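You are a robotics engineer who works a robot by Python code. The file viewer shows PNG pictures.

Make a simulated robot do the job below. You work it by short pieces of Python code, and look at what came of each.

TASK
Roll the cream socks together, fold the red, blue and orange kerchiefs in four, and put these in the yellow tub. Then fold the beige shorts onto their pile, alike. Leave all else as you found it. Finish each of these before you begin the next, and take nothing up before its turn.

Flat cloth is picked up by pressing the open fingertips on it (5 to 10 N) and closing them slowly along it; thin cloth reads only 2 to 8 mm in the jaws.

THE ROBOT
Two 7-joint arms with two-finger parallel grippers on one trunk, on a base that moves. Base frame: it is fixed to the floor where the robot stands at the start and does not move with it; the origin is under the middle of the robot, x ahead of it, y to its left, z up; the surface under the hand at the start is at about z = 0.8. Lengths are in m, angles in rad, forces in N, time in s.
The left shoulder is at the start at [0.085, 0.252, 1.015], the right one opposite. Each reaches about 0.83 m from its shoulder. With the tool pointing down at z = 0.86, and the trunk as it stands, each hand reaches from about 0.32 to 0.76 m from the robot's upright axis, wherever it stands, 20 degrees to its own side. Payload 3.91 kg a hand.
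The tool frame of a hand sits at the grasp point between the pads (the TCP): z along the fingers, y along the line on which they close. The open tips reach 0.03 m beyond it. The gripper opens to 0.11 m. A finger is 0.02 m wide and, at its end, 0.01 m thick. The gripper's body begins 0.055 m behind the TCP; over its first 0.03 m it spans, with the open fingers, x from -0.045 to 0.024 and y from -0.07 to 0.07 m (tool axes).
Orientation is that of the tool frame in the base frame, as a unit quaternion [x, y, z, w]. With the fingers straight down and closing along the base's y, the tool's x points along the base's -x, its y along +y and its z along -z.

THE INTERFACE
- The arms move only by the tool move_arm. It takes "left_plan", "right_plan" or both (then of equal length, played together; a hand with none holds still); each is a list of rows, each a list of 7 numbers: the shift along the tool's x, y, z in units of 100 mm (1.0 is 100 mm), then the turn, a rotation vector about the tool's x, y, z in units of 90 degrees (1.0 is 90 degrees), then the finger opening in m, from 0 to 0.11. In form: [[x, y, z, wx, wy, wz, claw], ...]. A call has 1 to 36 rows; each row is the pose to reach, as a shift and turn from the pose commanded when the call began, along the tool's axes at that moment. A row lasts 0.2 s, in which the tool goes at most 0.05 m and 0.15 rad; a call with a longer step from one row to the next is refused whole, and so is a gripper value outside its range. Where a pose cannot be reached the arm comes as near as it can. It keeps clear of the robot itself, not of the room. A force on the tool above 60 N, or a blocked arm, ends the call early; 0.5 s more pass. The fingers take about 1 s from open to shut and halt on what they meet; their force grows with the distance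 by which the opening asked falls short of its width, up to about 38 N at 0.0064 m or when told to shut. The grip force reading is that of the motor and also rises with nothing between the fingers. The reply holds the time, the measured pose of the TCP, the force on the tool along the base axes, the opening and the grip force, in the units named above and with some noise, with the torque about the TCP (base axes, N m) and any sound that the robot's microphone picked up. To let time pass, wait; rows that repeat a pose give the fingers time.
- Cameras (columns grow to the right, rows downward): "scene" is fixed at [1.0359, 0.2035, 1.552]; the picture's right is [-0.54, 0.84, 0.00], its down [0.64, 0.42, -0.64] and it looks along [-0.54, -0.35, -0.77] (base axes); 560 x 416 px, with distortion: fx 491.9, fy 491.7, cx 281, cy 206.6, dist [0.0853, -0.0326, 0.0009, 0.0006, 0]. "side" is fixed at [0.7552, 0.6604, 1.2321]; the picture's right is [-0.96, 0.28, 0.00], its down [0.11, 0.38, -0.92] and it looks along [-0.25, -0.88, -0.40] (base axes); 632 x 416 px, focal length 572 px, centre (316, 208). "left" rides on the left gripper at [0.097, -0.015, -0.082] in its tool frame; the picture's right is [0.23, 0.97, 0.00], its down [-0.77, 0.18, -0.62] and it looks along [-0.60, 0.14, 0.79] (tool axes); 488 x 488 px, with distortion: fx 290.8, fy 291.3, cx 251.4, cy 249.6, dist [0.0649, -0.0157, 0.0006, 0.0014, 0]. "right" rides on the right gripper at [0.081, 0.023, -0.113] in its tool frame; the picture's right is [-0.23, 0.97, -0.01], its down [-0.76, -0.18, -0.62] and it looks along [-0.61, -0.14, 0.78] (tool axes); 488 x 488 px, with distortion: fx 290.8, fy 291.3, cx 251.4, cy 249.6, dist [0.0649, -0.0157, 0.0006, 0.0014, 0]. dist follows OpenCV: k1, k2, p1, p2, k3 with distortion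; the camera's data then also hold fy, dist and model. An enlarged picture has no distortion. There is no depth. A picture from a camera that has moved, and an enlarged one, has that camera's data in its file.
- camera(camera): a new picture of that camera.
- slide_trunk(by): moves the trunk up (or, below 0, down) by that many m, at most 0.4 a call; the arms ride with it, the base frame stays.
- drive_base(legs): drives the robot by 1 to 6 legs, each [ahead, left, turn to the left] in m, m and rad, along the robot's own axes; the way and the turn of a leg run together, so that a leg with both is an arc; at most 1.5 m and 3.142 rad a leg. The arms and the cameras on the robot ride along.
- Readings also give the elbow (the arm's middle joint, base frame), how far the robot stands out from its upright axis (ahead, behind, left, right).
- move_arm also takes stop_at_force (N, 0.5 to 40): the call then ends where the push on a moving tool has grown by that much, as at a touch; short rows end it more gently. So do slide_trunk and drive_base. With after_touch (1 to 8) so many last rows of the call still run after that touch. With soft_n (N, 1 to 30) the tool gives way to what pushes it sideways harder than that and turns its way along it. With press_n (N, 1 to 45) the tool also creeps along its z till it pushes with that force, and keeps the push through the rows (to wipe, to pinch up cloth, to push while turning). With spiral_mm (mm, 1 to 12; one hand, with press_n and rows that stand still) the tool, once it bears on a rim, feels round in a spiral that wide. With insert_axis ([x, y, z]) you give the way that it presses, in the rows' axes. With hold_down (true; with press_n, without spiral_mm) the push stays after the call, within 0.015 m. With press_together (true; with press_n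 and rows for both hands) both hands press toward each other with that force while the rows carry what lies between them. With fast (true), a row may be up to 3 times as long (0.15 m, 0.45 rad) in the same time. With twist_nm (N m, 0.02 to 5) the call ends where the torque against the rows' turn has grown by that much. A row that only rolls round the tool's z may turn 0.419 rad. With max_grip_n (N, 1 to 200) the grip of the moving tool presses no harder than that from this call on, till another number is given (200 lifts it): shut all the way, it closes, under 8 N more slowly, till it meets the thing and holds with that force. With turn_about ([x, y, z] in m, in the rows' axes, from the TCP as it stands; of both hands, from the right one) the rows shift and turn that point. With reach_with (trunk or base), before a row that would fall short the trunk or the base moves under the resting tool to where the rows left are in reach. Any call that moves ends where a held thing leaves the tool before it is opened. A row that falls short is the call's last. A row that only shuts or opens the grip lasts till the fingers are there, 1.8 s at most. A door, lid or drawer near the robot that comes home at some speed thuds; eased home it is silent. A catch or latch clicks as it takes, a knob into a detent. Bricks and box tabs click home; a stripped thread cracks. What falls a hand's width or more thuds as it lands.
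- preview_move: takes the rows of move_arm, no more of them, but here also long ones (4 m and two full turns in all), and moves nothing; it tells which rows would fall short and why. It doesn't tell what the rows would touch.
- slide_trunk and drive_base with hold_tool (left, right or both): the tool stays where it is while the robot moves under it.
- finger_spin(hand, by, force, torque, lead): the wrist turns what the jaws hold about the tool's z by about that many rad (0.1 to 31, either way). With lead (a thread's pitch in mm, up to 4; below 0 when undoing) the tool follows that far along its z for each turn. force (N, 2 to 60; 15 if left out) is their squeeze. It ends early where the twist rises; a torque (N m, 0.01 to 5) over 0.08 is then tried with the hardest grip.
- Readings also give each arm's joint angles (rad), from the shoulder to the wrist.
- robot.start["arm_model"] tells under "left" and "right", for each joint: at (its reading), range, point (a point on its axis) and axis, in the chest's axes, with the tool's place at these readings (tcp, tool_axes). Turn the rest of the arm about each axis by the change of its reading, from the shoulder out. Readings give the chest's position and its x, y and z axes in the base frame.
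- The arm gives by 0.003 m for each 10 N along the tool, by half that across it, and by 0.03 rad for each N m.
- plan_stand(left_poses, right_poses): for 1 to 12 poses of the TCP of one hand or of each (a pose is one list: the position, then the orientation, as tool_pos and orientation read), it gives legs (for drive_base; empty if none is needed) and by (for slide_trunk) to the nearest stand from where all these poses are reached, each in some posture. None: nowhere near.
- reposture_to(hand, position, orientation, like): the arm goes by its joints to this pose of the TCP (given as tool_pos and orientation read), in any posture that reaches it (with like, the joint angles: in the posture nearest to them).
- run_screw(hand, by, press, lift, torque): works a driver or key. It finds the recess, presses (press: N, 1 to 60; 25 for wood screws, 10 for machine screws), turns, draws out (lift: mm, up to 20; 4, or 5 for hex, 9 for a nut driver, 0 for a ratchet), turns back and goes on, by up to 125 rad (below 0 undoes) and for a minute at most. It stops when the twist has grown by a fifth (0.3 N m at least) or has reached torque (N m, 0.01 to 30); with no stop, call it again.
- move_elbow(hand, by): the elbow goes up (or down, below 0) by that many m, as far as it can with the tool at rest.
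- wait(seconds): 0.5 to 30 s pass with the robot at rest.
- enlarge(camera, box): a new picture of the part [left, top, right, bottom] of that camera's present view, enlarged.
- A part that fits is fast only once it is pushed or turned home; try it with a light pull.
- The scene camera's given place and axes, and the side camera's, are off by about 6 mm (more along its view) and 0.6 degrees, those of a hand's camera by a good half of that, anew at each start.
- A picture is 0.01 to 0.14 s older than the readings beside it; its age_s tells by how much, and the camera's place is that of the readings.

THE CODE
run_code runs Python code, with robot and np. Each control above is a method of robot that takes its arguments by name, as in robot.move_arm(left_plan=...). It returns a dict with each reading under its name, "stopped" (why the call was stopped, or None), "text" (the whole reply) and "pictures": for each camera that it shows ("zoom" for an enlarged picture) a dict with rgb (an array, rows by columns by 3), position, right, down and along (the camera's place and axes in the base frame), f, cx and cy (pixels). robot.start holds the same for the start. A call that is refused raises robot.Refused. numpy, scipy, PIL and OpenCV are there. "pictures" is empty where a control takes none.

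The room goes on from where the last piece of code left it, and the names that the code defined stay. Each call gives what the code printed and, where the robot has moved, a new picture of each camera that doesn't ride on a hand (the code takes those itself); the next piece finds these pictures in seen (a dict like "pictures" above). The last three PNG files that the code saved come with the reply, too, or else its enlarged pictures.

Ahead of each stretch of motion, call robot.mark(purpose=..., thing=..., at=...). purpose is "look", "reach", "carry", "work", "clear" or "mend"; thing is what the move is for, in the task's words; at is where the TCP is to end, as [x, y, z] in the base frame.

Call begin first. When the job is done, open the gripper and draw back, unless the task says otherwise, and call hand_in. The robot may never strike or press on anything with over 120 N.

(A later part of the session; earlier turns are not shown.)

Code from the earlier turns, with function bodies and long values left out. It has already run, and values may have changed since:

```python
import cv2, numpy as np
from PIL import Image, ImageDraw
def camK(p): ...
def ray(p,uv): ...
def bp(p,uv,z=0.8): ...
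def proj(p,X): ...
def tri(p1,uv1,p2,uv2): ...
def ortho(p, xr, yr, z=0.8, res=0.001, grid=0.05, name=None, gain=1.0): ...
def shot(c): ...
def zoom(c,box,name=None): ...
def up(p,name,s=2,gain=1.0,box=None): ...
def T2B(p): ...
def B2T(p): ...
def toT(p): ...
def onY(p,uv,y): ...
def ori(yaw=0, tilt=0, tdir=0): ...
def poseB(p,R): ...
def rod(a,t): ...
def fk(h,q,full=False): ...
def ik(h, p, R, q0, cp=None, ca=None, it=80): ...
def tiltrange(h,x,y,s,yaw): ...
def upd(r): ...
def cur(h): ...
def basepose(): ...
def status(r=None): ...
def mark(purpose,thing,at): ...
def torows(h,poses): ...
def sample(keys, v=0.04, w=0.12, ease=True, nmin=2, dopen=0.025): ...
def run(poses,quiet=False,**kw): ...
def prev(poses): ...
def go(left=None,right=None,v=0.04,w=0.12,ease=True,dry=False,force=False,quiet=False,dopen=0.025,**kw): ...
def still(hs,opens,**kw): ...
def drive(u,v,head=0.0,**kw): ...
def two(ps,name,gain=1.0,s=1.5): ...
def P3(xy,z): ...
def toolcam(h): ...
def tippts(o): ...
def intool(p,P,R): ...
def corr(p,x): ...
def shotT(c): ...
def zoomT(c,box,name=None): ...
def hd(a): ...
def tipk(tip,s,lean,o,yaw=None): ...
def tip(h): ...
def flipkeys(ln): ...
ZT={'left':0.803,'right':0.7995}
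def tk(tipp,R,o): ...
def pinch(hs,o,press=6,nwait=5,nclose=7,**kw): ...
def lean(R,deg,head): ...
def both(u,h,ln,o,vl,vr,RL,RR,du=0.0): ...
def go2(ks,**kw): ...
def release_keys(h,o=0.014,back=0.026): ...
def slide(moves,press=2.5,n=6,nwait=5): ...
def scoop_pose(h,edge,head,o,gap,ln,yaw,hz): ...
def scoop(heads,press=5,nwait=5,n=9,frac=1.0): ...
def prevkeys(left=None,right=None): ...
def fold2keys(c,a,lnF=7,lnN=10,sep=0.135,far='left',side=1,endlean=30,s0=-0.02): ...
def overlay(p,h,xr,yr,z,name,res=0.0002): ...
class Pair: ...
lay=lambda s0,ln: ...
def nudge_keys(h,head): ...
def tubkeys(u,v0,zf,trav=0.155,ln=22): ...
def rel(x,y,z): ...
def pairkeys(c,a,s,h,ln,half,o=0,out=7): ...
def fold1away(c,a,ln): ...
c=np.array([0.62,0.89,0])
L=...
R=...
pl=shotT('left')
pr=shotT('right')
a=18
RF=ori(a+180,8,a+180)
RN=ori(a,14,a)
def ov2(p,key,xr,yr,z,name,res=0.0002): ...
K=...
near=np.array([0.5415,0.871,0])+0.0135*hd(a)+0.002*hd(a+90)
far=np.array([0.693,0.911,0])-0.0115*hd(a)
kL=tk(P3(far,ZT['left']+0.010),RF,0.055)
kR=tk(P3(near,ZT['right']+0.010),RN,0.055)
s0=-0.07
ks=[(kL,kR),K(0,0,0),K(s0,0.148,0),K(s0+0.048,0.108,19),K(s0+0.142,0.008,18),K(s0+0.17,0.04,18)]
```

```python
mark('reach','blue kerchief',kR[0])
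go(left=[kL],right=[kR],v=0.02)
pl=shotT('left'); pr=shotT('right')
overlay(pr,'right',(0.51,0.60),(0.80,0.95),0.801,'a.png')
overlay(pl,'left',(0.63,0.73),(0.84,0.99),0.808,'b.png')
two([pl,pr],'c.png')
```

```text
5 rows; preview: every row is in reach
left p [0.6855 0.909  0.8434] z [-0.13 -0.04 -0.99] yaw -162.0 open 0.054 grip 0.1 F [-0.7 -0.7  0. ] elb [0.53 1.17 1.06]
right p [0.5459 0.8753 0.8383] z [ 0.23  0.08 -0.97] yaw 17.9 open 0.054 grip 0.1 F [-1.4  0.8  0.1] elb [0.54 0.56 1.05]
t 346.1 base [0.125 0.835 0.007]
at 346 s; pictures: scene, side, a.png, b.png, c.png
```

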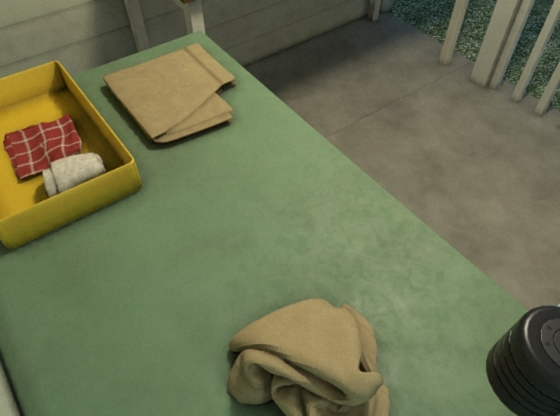

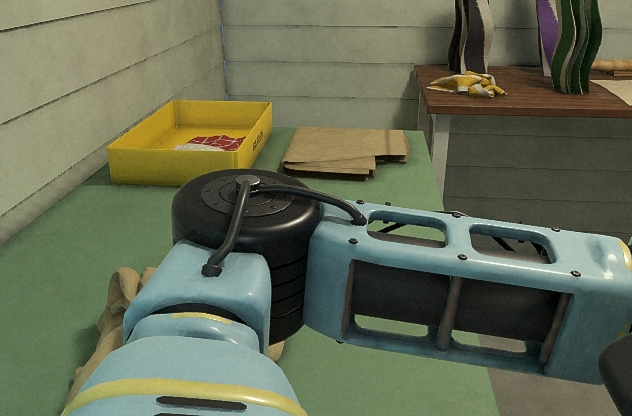

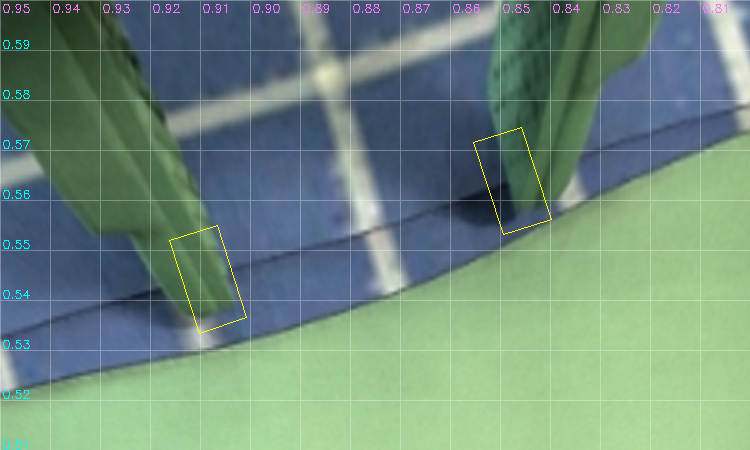

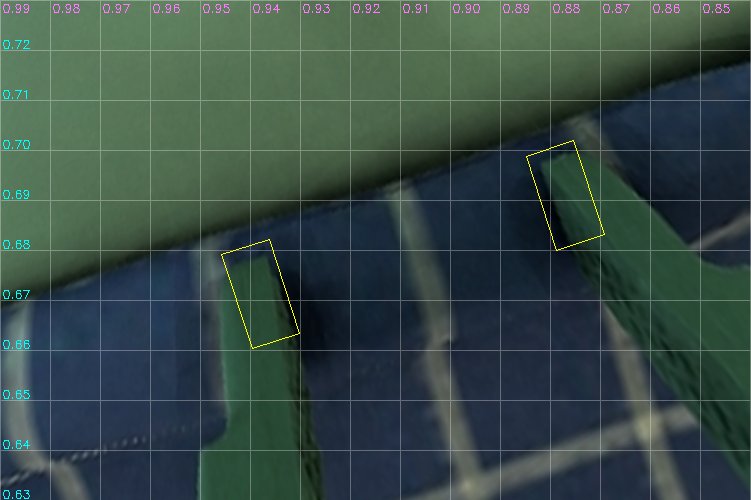

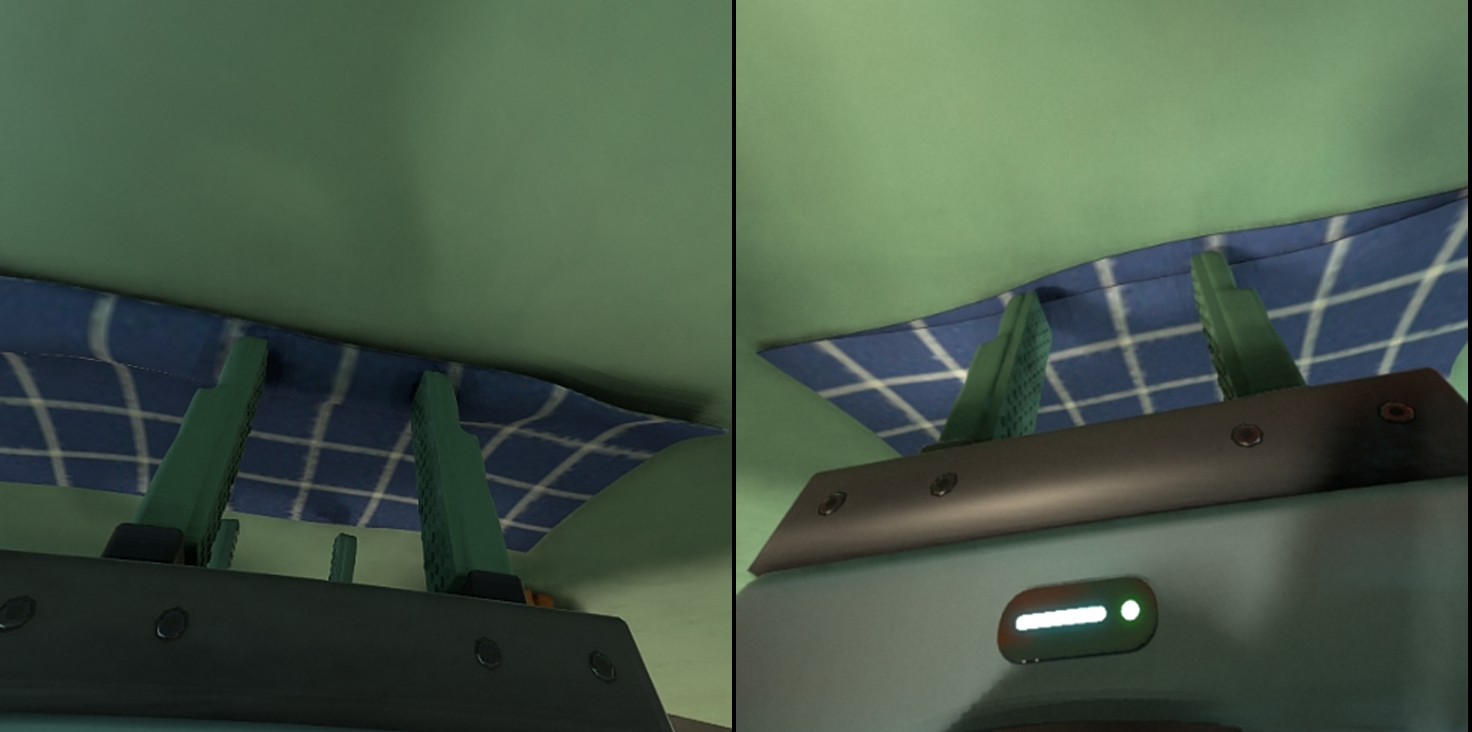

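```python
mark('work','blue kerchief',cur('right')[0]+0.0275*hd(-72)-[0,0,0.009])
r=scoop({'left':-72,'right':-72},press=6,nwait=4,n=11)
pl=shotT('left'); pr=shotT('right'); two([pl,pr],'c.png')
```

```text
left p [0.6926 0.8829 0.8348] z [-0.12 -0.04 -0.99] yaw -162.2 open 0.0022 grip 38.2 F [-1.6  1.6  7.7] elb [0.54 1.14 1.05]
right p [0.5566 0.8504 0.8308] z [ 0.23  0.08 -0.97] yaw 18.1 open 0.0047 grip 8.5 F [-1.5  2.   4.8] elb [0.54 0.53 1.04]
t 349.8 base [0.125 0.835 0.007]
at 350 s; pictures: scene, side, c.png
```

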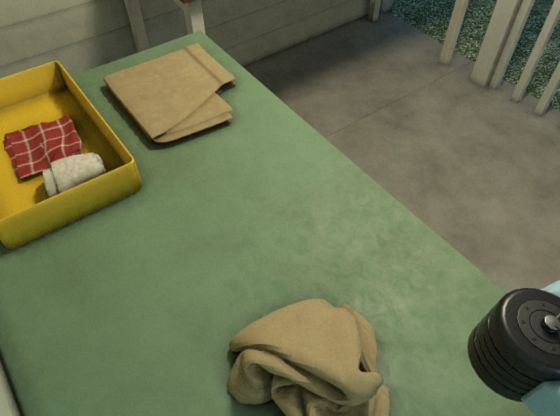

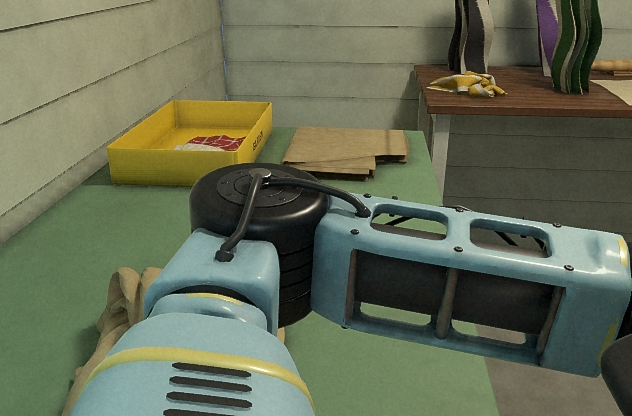

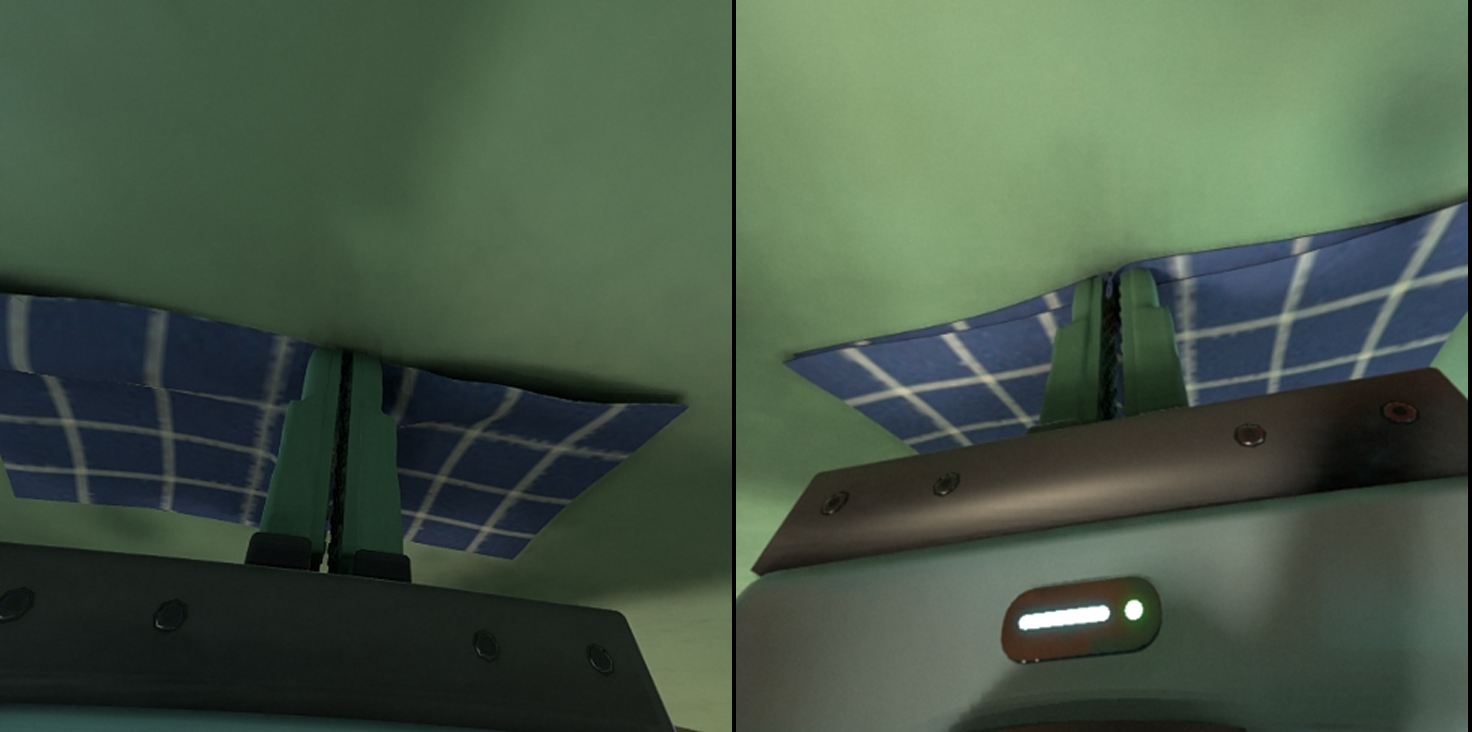

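```python
head=108; PP=Pair(head); s0=-0.065; sd=-0.02
full=[PP.k(-0.012,0.03,0),PP.k(-0.04,0.085,0,side=sd*0.5),PP.k(s0,0.148,0,side=sd),PP.k(s0+0.048,0.108,19,side=sd),PP.k(s0+0.142,0.008,18,side=sd),PP.k(s0+0.17,0.04,18,side=sd)]
print(go(left=[k[0] for k in full],right=[k[1] for k in full],dry=True))
mark('work','blue kerchief',full[1][1][0])
go2(full[:2],v=0.025)
pl=shotT('left'); pr=shotT('right'); two([pl,pr],'c.png')
```

```text
14 rows; preview: right hand would fall short: row 13, 14 (row 13: the arm would meet the robot's body; short by 0.008 m and 0.0 rad; the last pose is in reach with the trunk moved by 0.05 m; with reach_with the robot looks for a place from which the rows are in reach)
False
6 rows; preview: every row is in reach
left p [0.7152 0.8473 0.9163] z [-0.13 -0.04 -0.99] yaw -162.2 open 0.0022 grip 38.0 F [-1.1 -0.5 -0.1] elb [0.54 1.09 1.09]
right p [0.5793 0.8152 0.9134] z [ 0.23  0.08 -0.97] yaw 18.1 open 0.0047 grip 7.9 F [-1.   0.8  0.2] elb [0.53 0.49 1.08]
t 351.5 base [0.125 0.835 0.007]
at 351 s; pictures: scene, side, c.png
```

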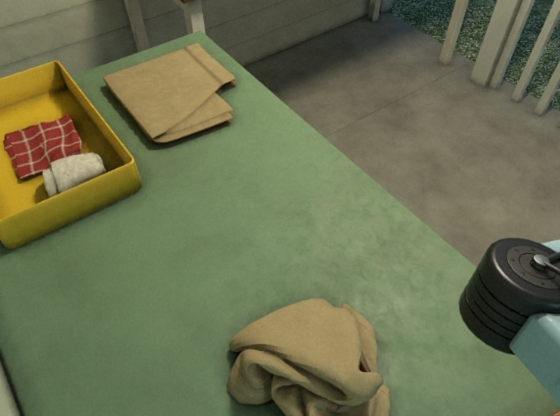

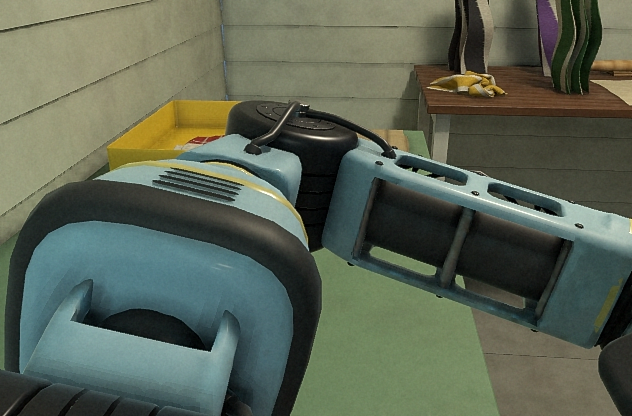

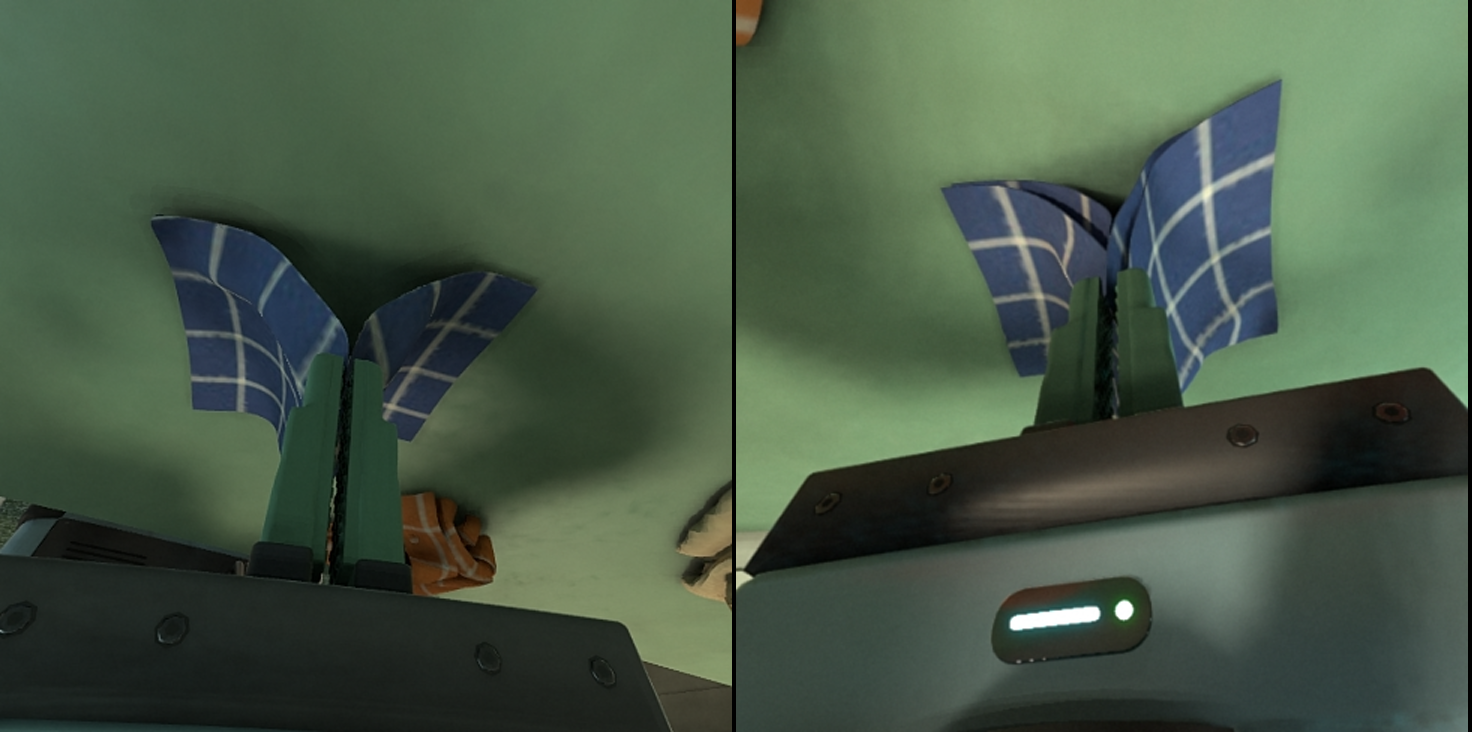

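```python
ok=False
for s0,sd in ((-0.075,-0.02),(-0.085,-0.02),(-0.085,-0.035),(-0.10,-0.02)):
    full=[PP.k(s0,0.148,0,side=sd),PP.k(s0+0.012,0.132,14,side=sd),PP.k(s0+0.048,0.108,19,side=sd),PP.k(s0+0.094,0.06,20,side=sd),PP.k(s0+0.142,0.008,18,side=sd),PP.k(s0+0.168,0.04,10,side=sd)]
    ok=go(left=[k[0] for k in full],right=[k[1] for k in full],dry=True,v=0.02)
    print(s0,sd,ok)
    if ok: break
if ok:
    mark('work','blue kerchief',full[4][1][0])
    go2(full[:5],v=[0.025,0.018,0.018,0.018,0.018])
    pl=shotT('left'); pr=shotT('right'); two([pl,pr],'c.png')
```

```text
19 rows; preview: every row is in reach
-0.075 -0.02 True
17 rows; preview: every row is in reach
left p [0.6883 0.9615 0.8414] z [-0.03 -0.34 -0.94] yaw -162.0 open 0.0025 grip 37.8 F [-0.4 -0.5  3.1] elb [0.5  1.26 1.03]
right p [0.552  0.929  0.8383] z [ 0.32 -0.2  -0.92] yaw 18.3 open 0.0047 grip 8.7 F [-1.2  0.9  1.7] elb [0.53 0.67 1.07]
t 355.3 base [0.125 0.835 0.007]
at 355 s; pictures: scene, side, c.png
```

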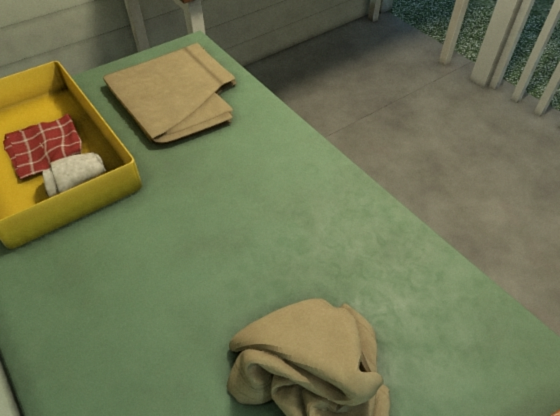

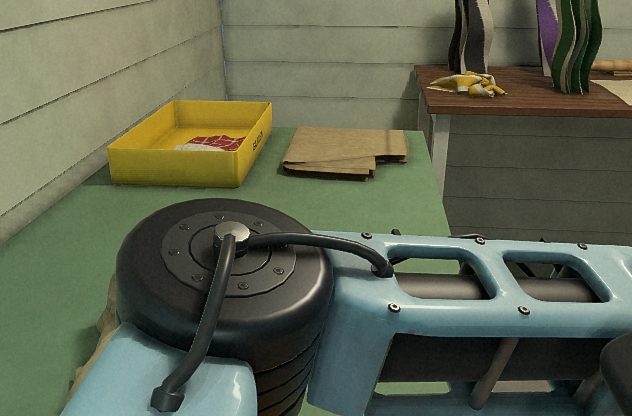

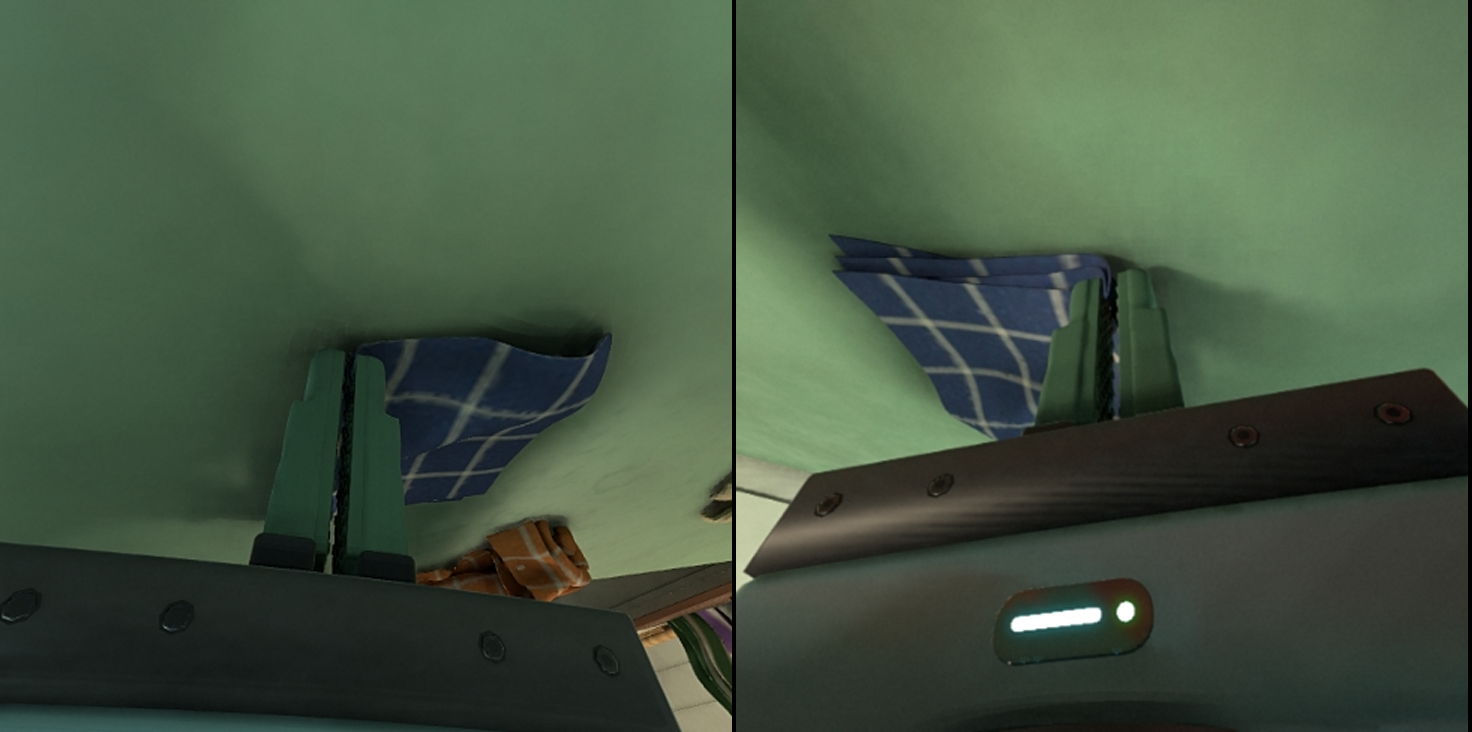

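```python
tl,tr=tip('left'),tip('right'); Rl,Rr=cur('left')[1],cur('right')[1]; print(tl,tr)
d=hd(108); mid=(tl+tr)/2+0.018*d; mid[2]=0; print(mid)
L=[tk(tl+0.014*d+[0,0,0.007],lean(Rl,4,108),0.036), tk(tl+0.027*d+[0,0,0.033],lean(Rl,10,108),0.04), tk((0.66,1.06,0.90),ori(170),0.04), tk((0.60,1.14,0.97),ori(120),0.036)]
R=[tk(tr+0.014*d+[0,0,0.007],lean(Rr,4,108),0.036), tk(tr+0.025*d+[0,0,0.033],lean(Rr,10,108),0.04), tk(P3(mid-0.035*hd(18),0.855),ori(16,4,60),0.038), tk(P3(mid-0.008*d,0.852),ori(15,2,108),0.036)]
print(go(left=L,right=R,dry=True,v=[0.015,0.025,0.04,0.04],w=0.13))
kk=scoop_pose('right',mid,-75,0.036,0.007,4,15,0.0)
print(go(left=L+[L[-1]],right=R+[kk],dry=True,v=0.04,w=0.13))
```

```text
[0.68743299 0.95141577 0.813174  ] [0.56165807 0.92282304 0.81056703]
[0.61898322 0.95423842 0.        ]
15 rows; preview: every row is in reach
True
16 rows; preview: every row is in reach
True
at 355 s; pictures: scene, side
```

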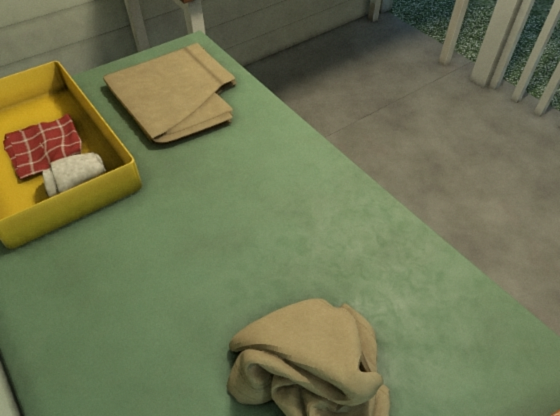

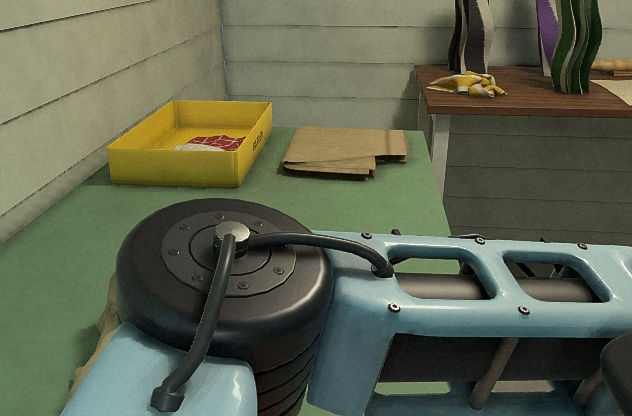

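```python
mark('reach','blue kerchief',R[-1][0])
go(left=L,right=R,v=[0.015,0.025,0.04,0.04],w=0.13)
pl=shotT('left'); pr=shotT('right'); two([pl,pr],'c.png')
overlay(pr,'right',(0.53,0.76),(0.76,1.02),0.806,'a.png',res=0.0004)
```

```text
15 rows; preview: every row is in reach
left p [0.5997 1.1395 1.0005] z [-0.    0.01 -1.  ] yaw -239.8 open 0.0362 grip 0.1 F [-0.5 -0.3  0. ] elb [0.4  1.35 1.09]
right p [0.6219 0.9455 0.8817] z [-0.01  0.03 -1.  ] yaw 14.7 open 0.0367 grip 0.1 F [-0.9  0.3  0.5] elb [0.54 0.64 1.05]
t 358.8 base [0.125 0.835 0.007]
at 359 s; pictures: scene, side, c.png, a.png
```

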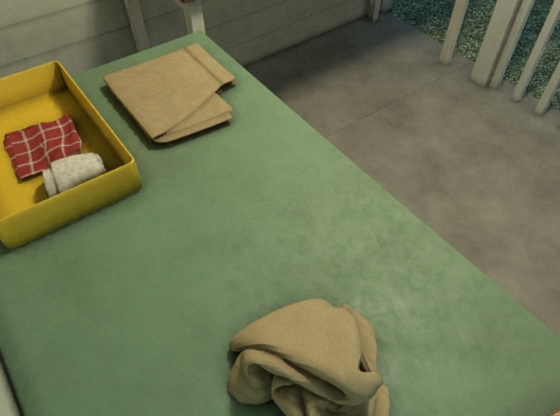

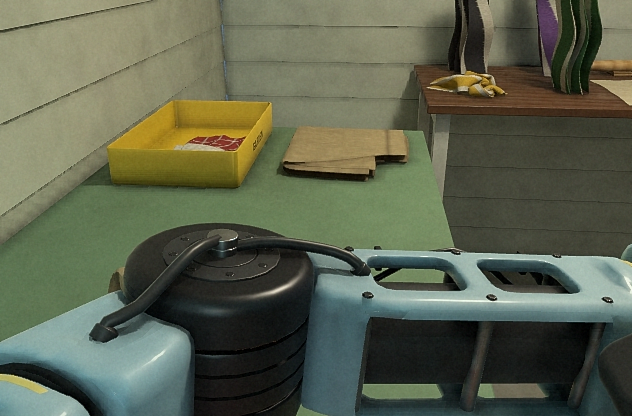

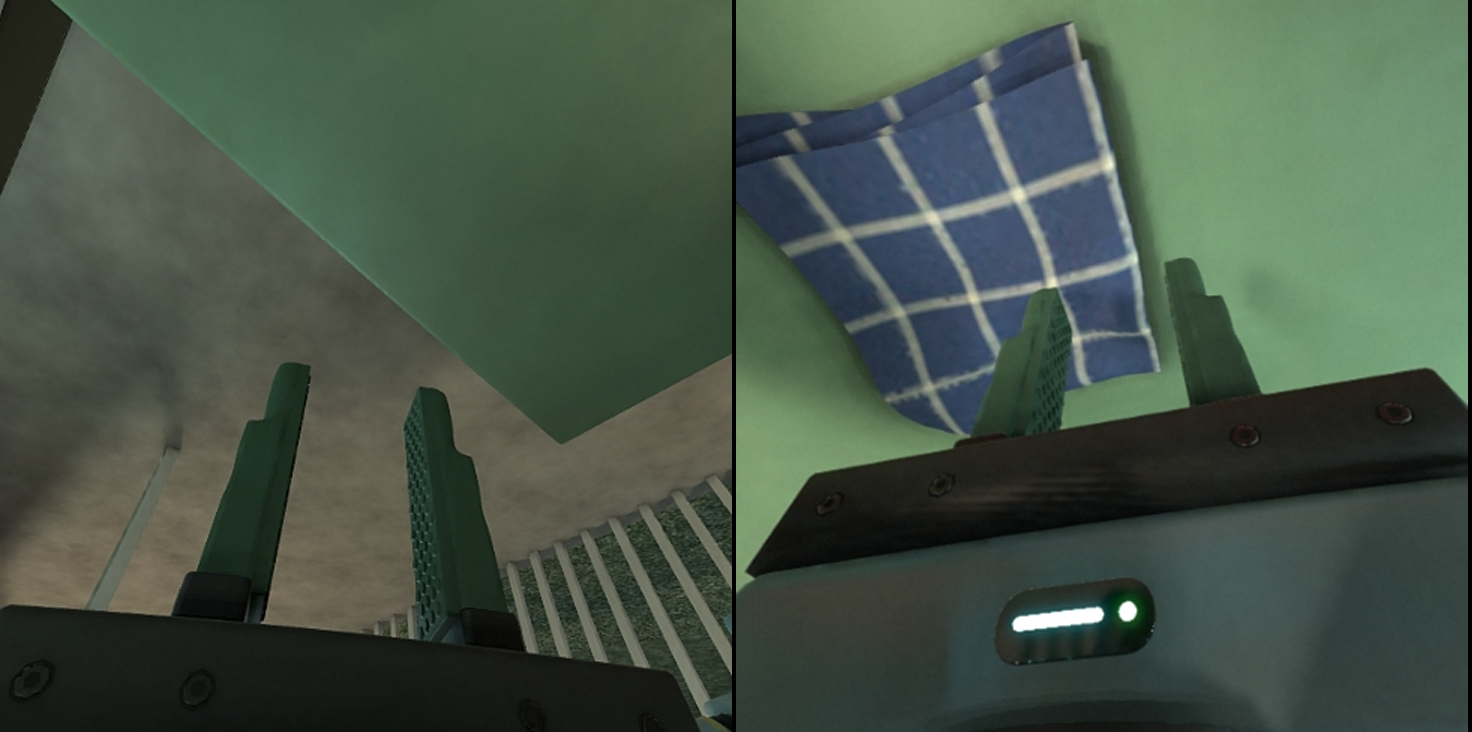

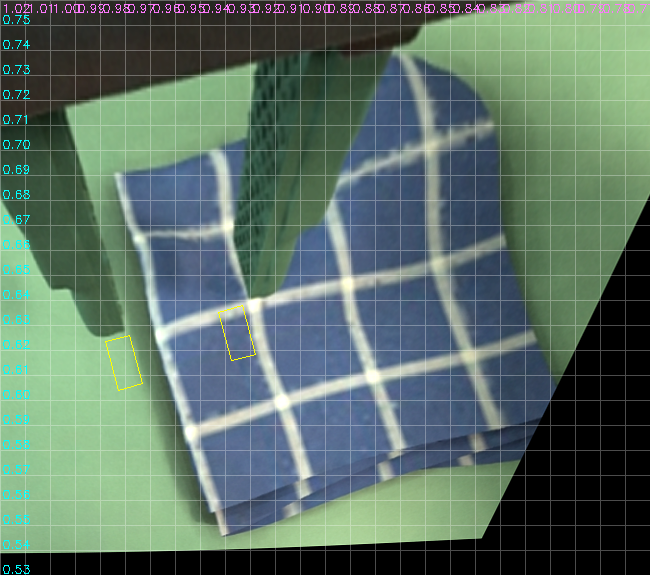

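```python
kk=scoop_pose('right',(0.619,0.954),-73,0.036,0.008,4,17,0.011)
mark('reach','blue kerchief',kk[0])
go(right=[kk],v=0.02)
pr0=shotT('right')
r=scoop({'right':107},press=4,nwait=4,n=8)
pr=shotT('right'); two([pr0,pr],'c.png')
```

```text
4 rows; preview: every row is in reach
left p [0.6005 1.139  1.0005] z [-0.    0.01 -1.  ] yaw -239.8 open 0.0362 grip 0.1 F [-0.7 -0.3  0.1] elb [0.4  1.35 1.09]
right p [0.6213 0.9462 0.8402] z [ 0.02 -0.07 -1.  ] yaw 17.0 open 0.0367 grip 0.0 F [-1.1  0.2  0.8] elb [0.54 0.66 1.03]
t 360.1 base [0.125 0.835 0.007]
left p [0.6003 1.1389 1.0006] z [-0.    0.01 -1.  ] yaw -239.8 open 0.0362 grip 0.0 F [-0.8 -0.1  0.2] elb [0.4  1.35 1.09]
right p [0.6164 0.9631 0.8326] z [ 0.03 -0.07 -1.  ] yaw 17.0 open 0.004 grip 8.6 F [-0.7 -0.7  5.1] elb [0.53 0.68 1.03]
t 362.9 base [0.125 0.835 0.007]
at 363 s; pictures: scene, side, c.png
```

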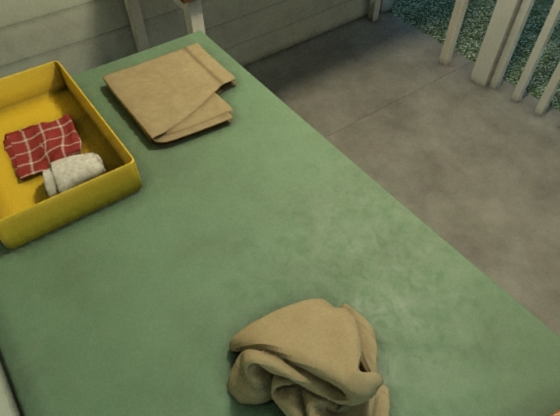

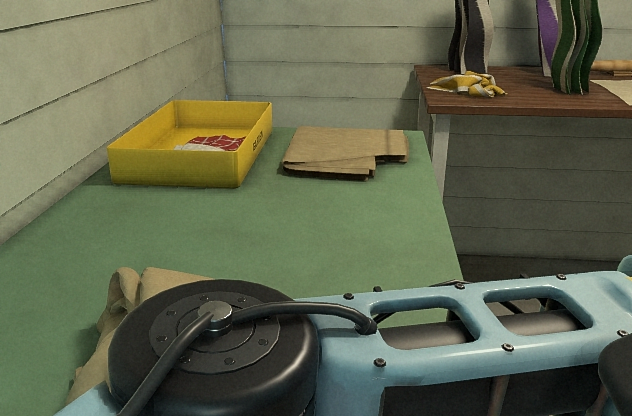

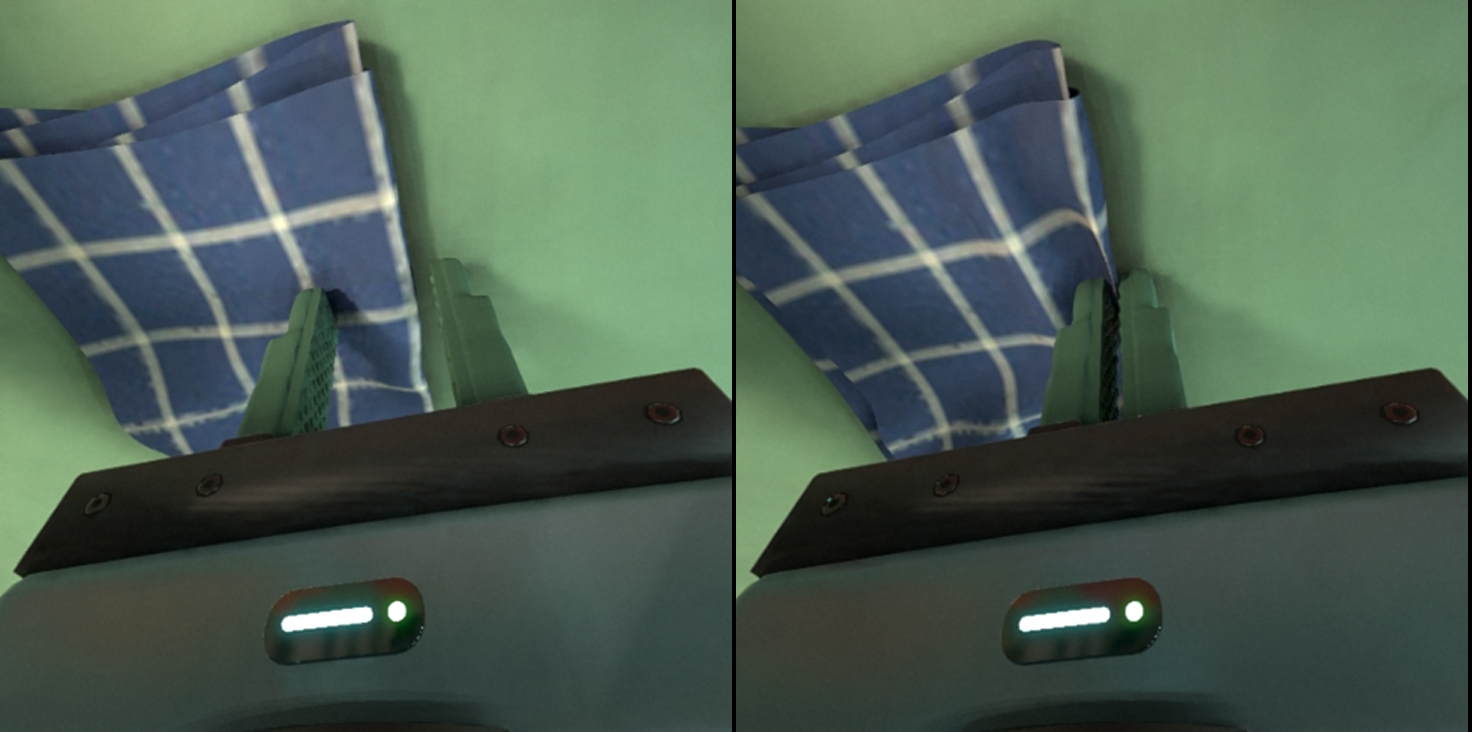

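```python
t=tip('right'); b=basepose(); print(b)
K_=[tk(t+0.008*hd(-73)+[0,0,0.035],ori(17,2,-73),0),tk(t+0.05*hd(-73)+[0,0,0.12],ori(14),0),tk(t+0.11*hd(-73)+[0,0,0.20],ori(9),0),tk(rel(0.60,-0.27,1.06),ori(0),0)]
mark('carry','blue kerchief',K_[-1][0])
go(right=K_,v=[0.025,0.035,0.04,0.04])
pr=shotT('right'); up(pr,'c.png')
```

```text
(np.float64(0.12531411680520949), np.float64(0.8354214697560329), 0.006500000000000006)
16 rows; preview: every row is in reach
left p [0.6003 1.1393 1.    ] z [-0.    0.01 -1.  ] yaw -239.8 open 0.0362 grip 0.0 F [-0.5 -0.2  0.2] elb [0.4  1.35 1.09]
right p [0.7286 0.5694 1.0876] z [-0.  0. -1.] yaw 0.4 open 0.0037 grip 6.7 F [ 0.   0.5 -0.4] elb [0.48 0.44 1.15]
t 366.6 base [0.125 0.835 0.007]
at 367 s; pictures: scene, side, c.png
```

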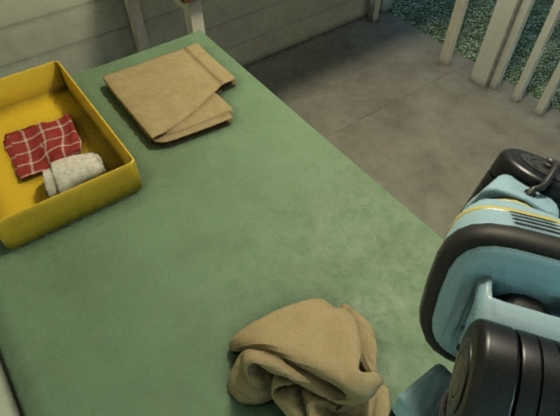

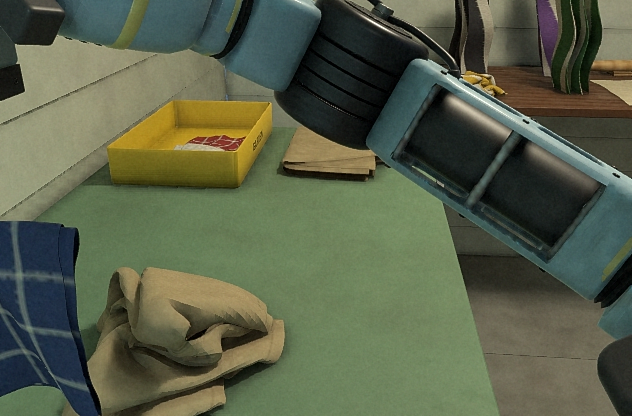

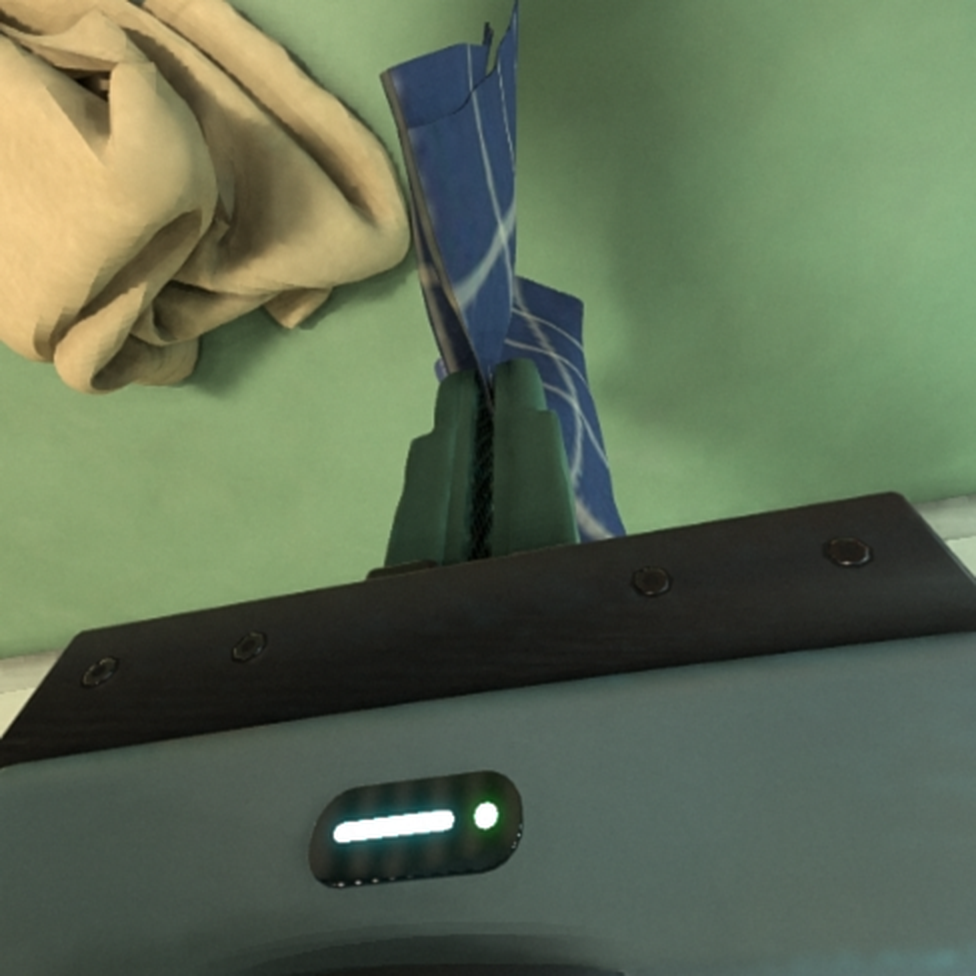

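```python
mark('carry','blue kerchief',(0.80,-0.465,1.09))
drive(0.198,-0.195)
status()
pr=shotT('right'); up(pr,'c.png')
pz=zoomT('scene',(0,0,180,250),'a.png')
```

```text
left p [0.6746 0.1382 1.0004] z [-0.    0.01 -1.  ] yaw -239.7 open 0.0362 grip 0.1 F [-0.7 -0.7  0.4] elb [0.47 0.35 1.1 ]
right p [ 0.8044 -0.4315  1.0877] z [-0. -0. -1.] yaw 0.7 open 0.0037 grip 7.5 F [-0.1  0.5 -0.1] elb [ 0.56 -0.57  1.15]
t 377.0 base [ 0.206 -0.166  0.006]
left p [0.6746 0.1382 1.0004] z [-0.    0.01 -1.  ] yaw -239.7 open 0.0362 grip 0.1 F [-0.7 -0.7  0.4] elb [0.47 0.35 1.1 ]
right p [ 0.8044 -0.4315  1.0877] z [-0. -0. -1.] yaw 0.7 open 0.0037 grip 7.5 F [-0.1  0.5 -0.1] elb [ 0.56 -0.57  1.15]
t 377.0 base [ 0.206 -0.166  0.006]
at 378 s; pictures: scene, side, c.png, a.png
```

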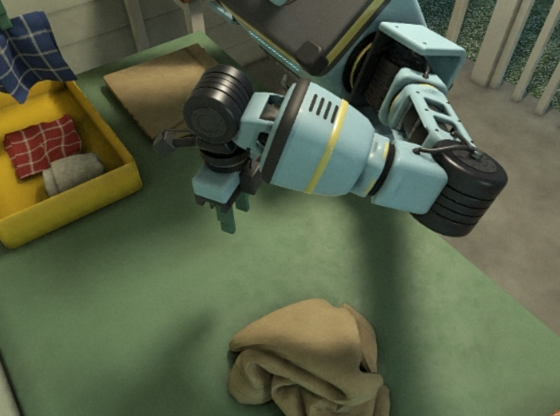

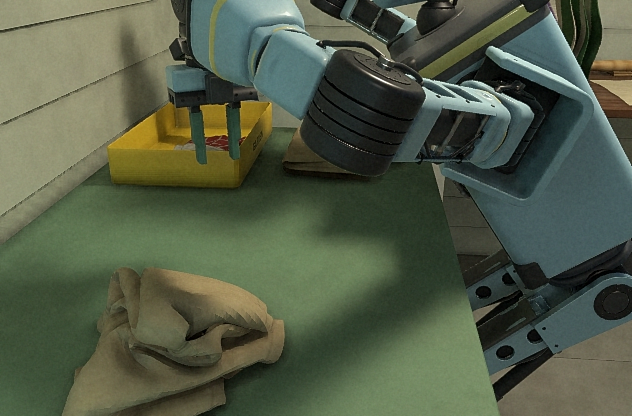

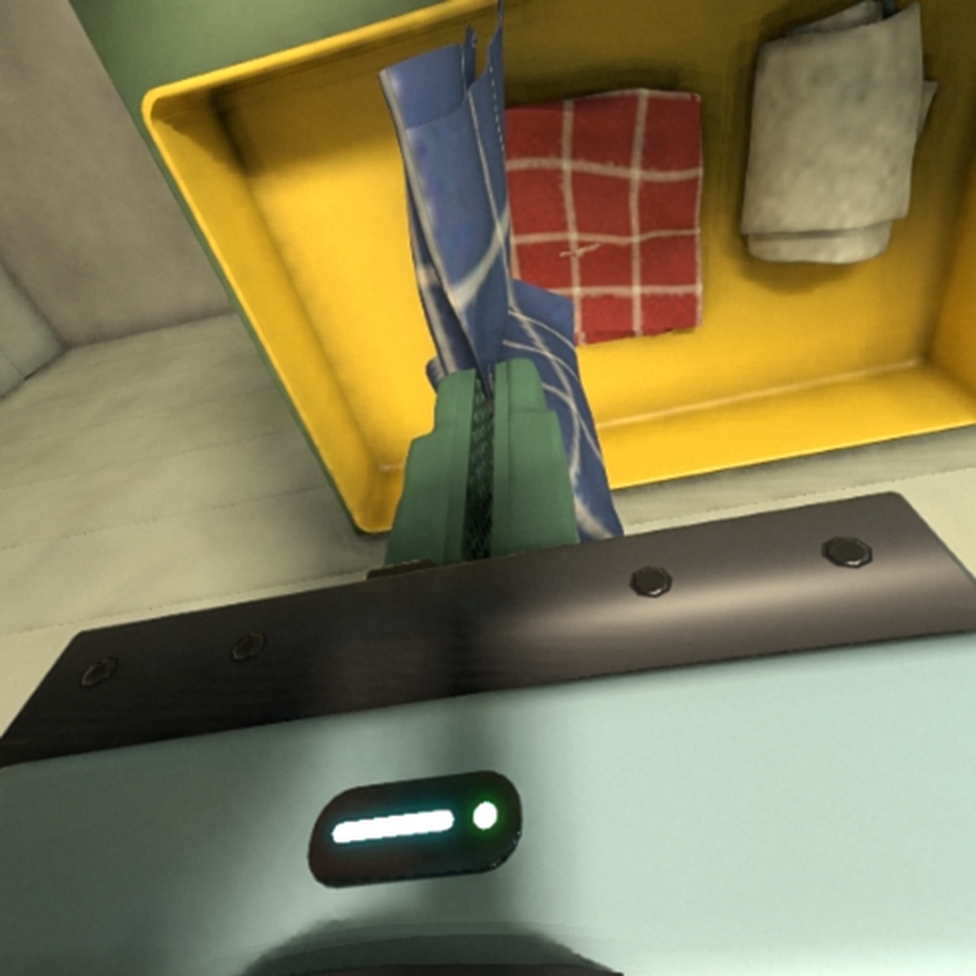

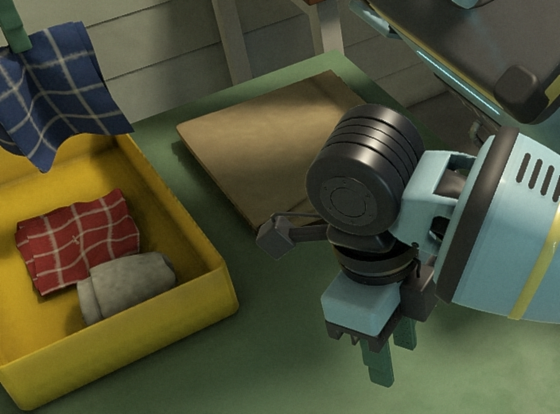

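```python
ks=tubkeys(0.845,-0.50,0.808,trav=0.155); ks[-1]=tk((0.845,-0.345,0.826),ori(0,-22,90),0)
mark('carry','blue kerchief',ks[-1][0])
go(right=ks,v=[0.025,0.02,0.016,0.016,0.016,0.016])
pr=shotT('right'); up(pr,'c.png')
pz=zoomT('scene',(0,80,130,230),'a.png')
```

```text
21 rows; preview: every row is in reach
left p [0.675  0.1379 1.0003] z [-0.    0.01 -1.  ] yaw -239.7 open 0.0362 grip 0.1 F [-0.9 -0.4  0.3] elb [0.47 0.35 1.09]
right p [ 0.8459 -0.3342  0.8532] z [ 0.   -0.38 -0.93] yaw -0.1 open 0.0037 grip 6.9 F [ 0.1 -0.2  0.1] elb [ 0.62 -0.47  1.05]
t 382.6 base [ 0.206 -0.166  0.006]
at 383 s; pictures: scene, side, c.png, a.png
```

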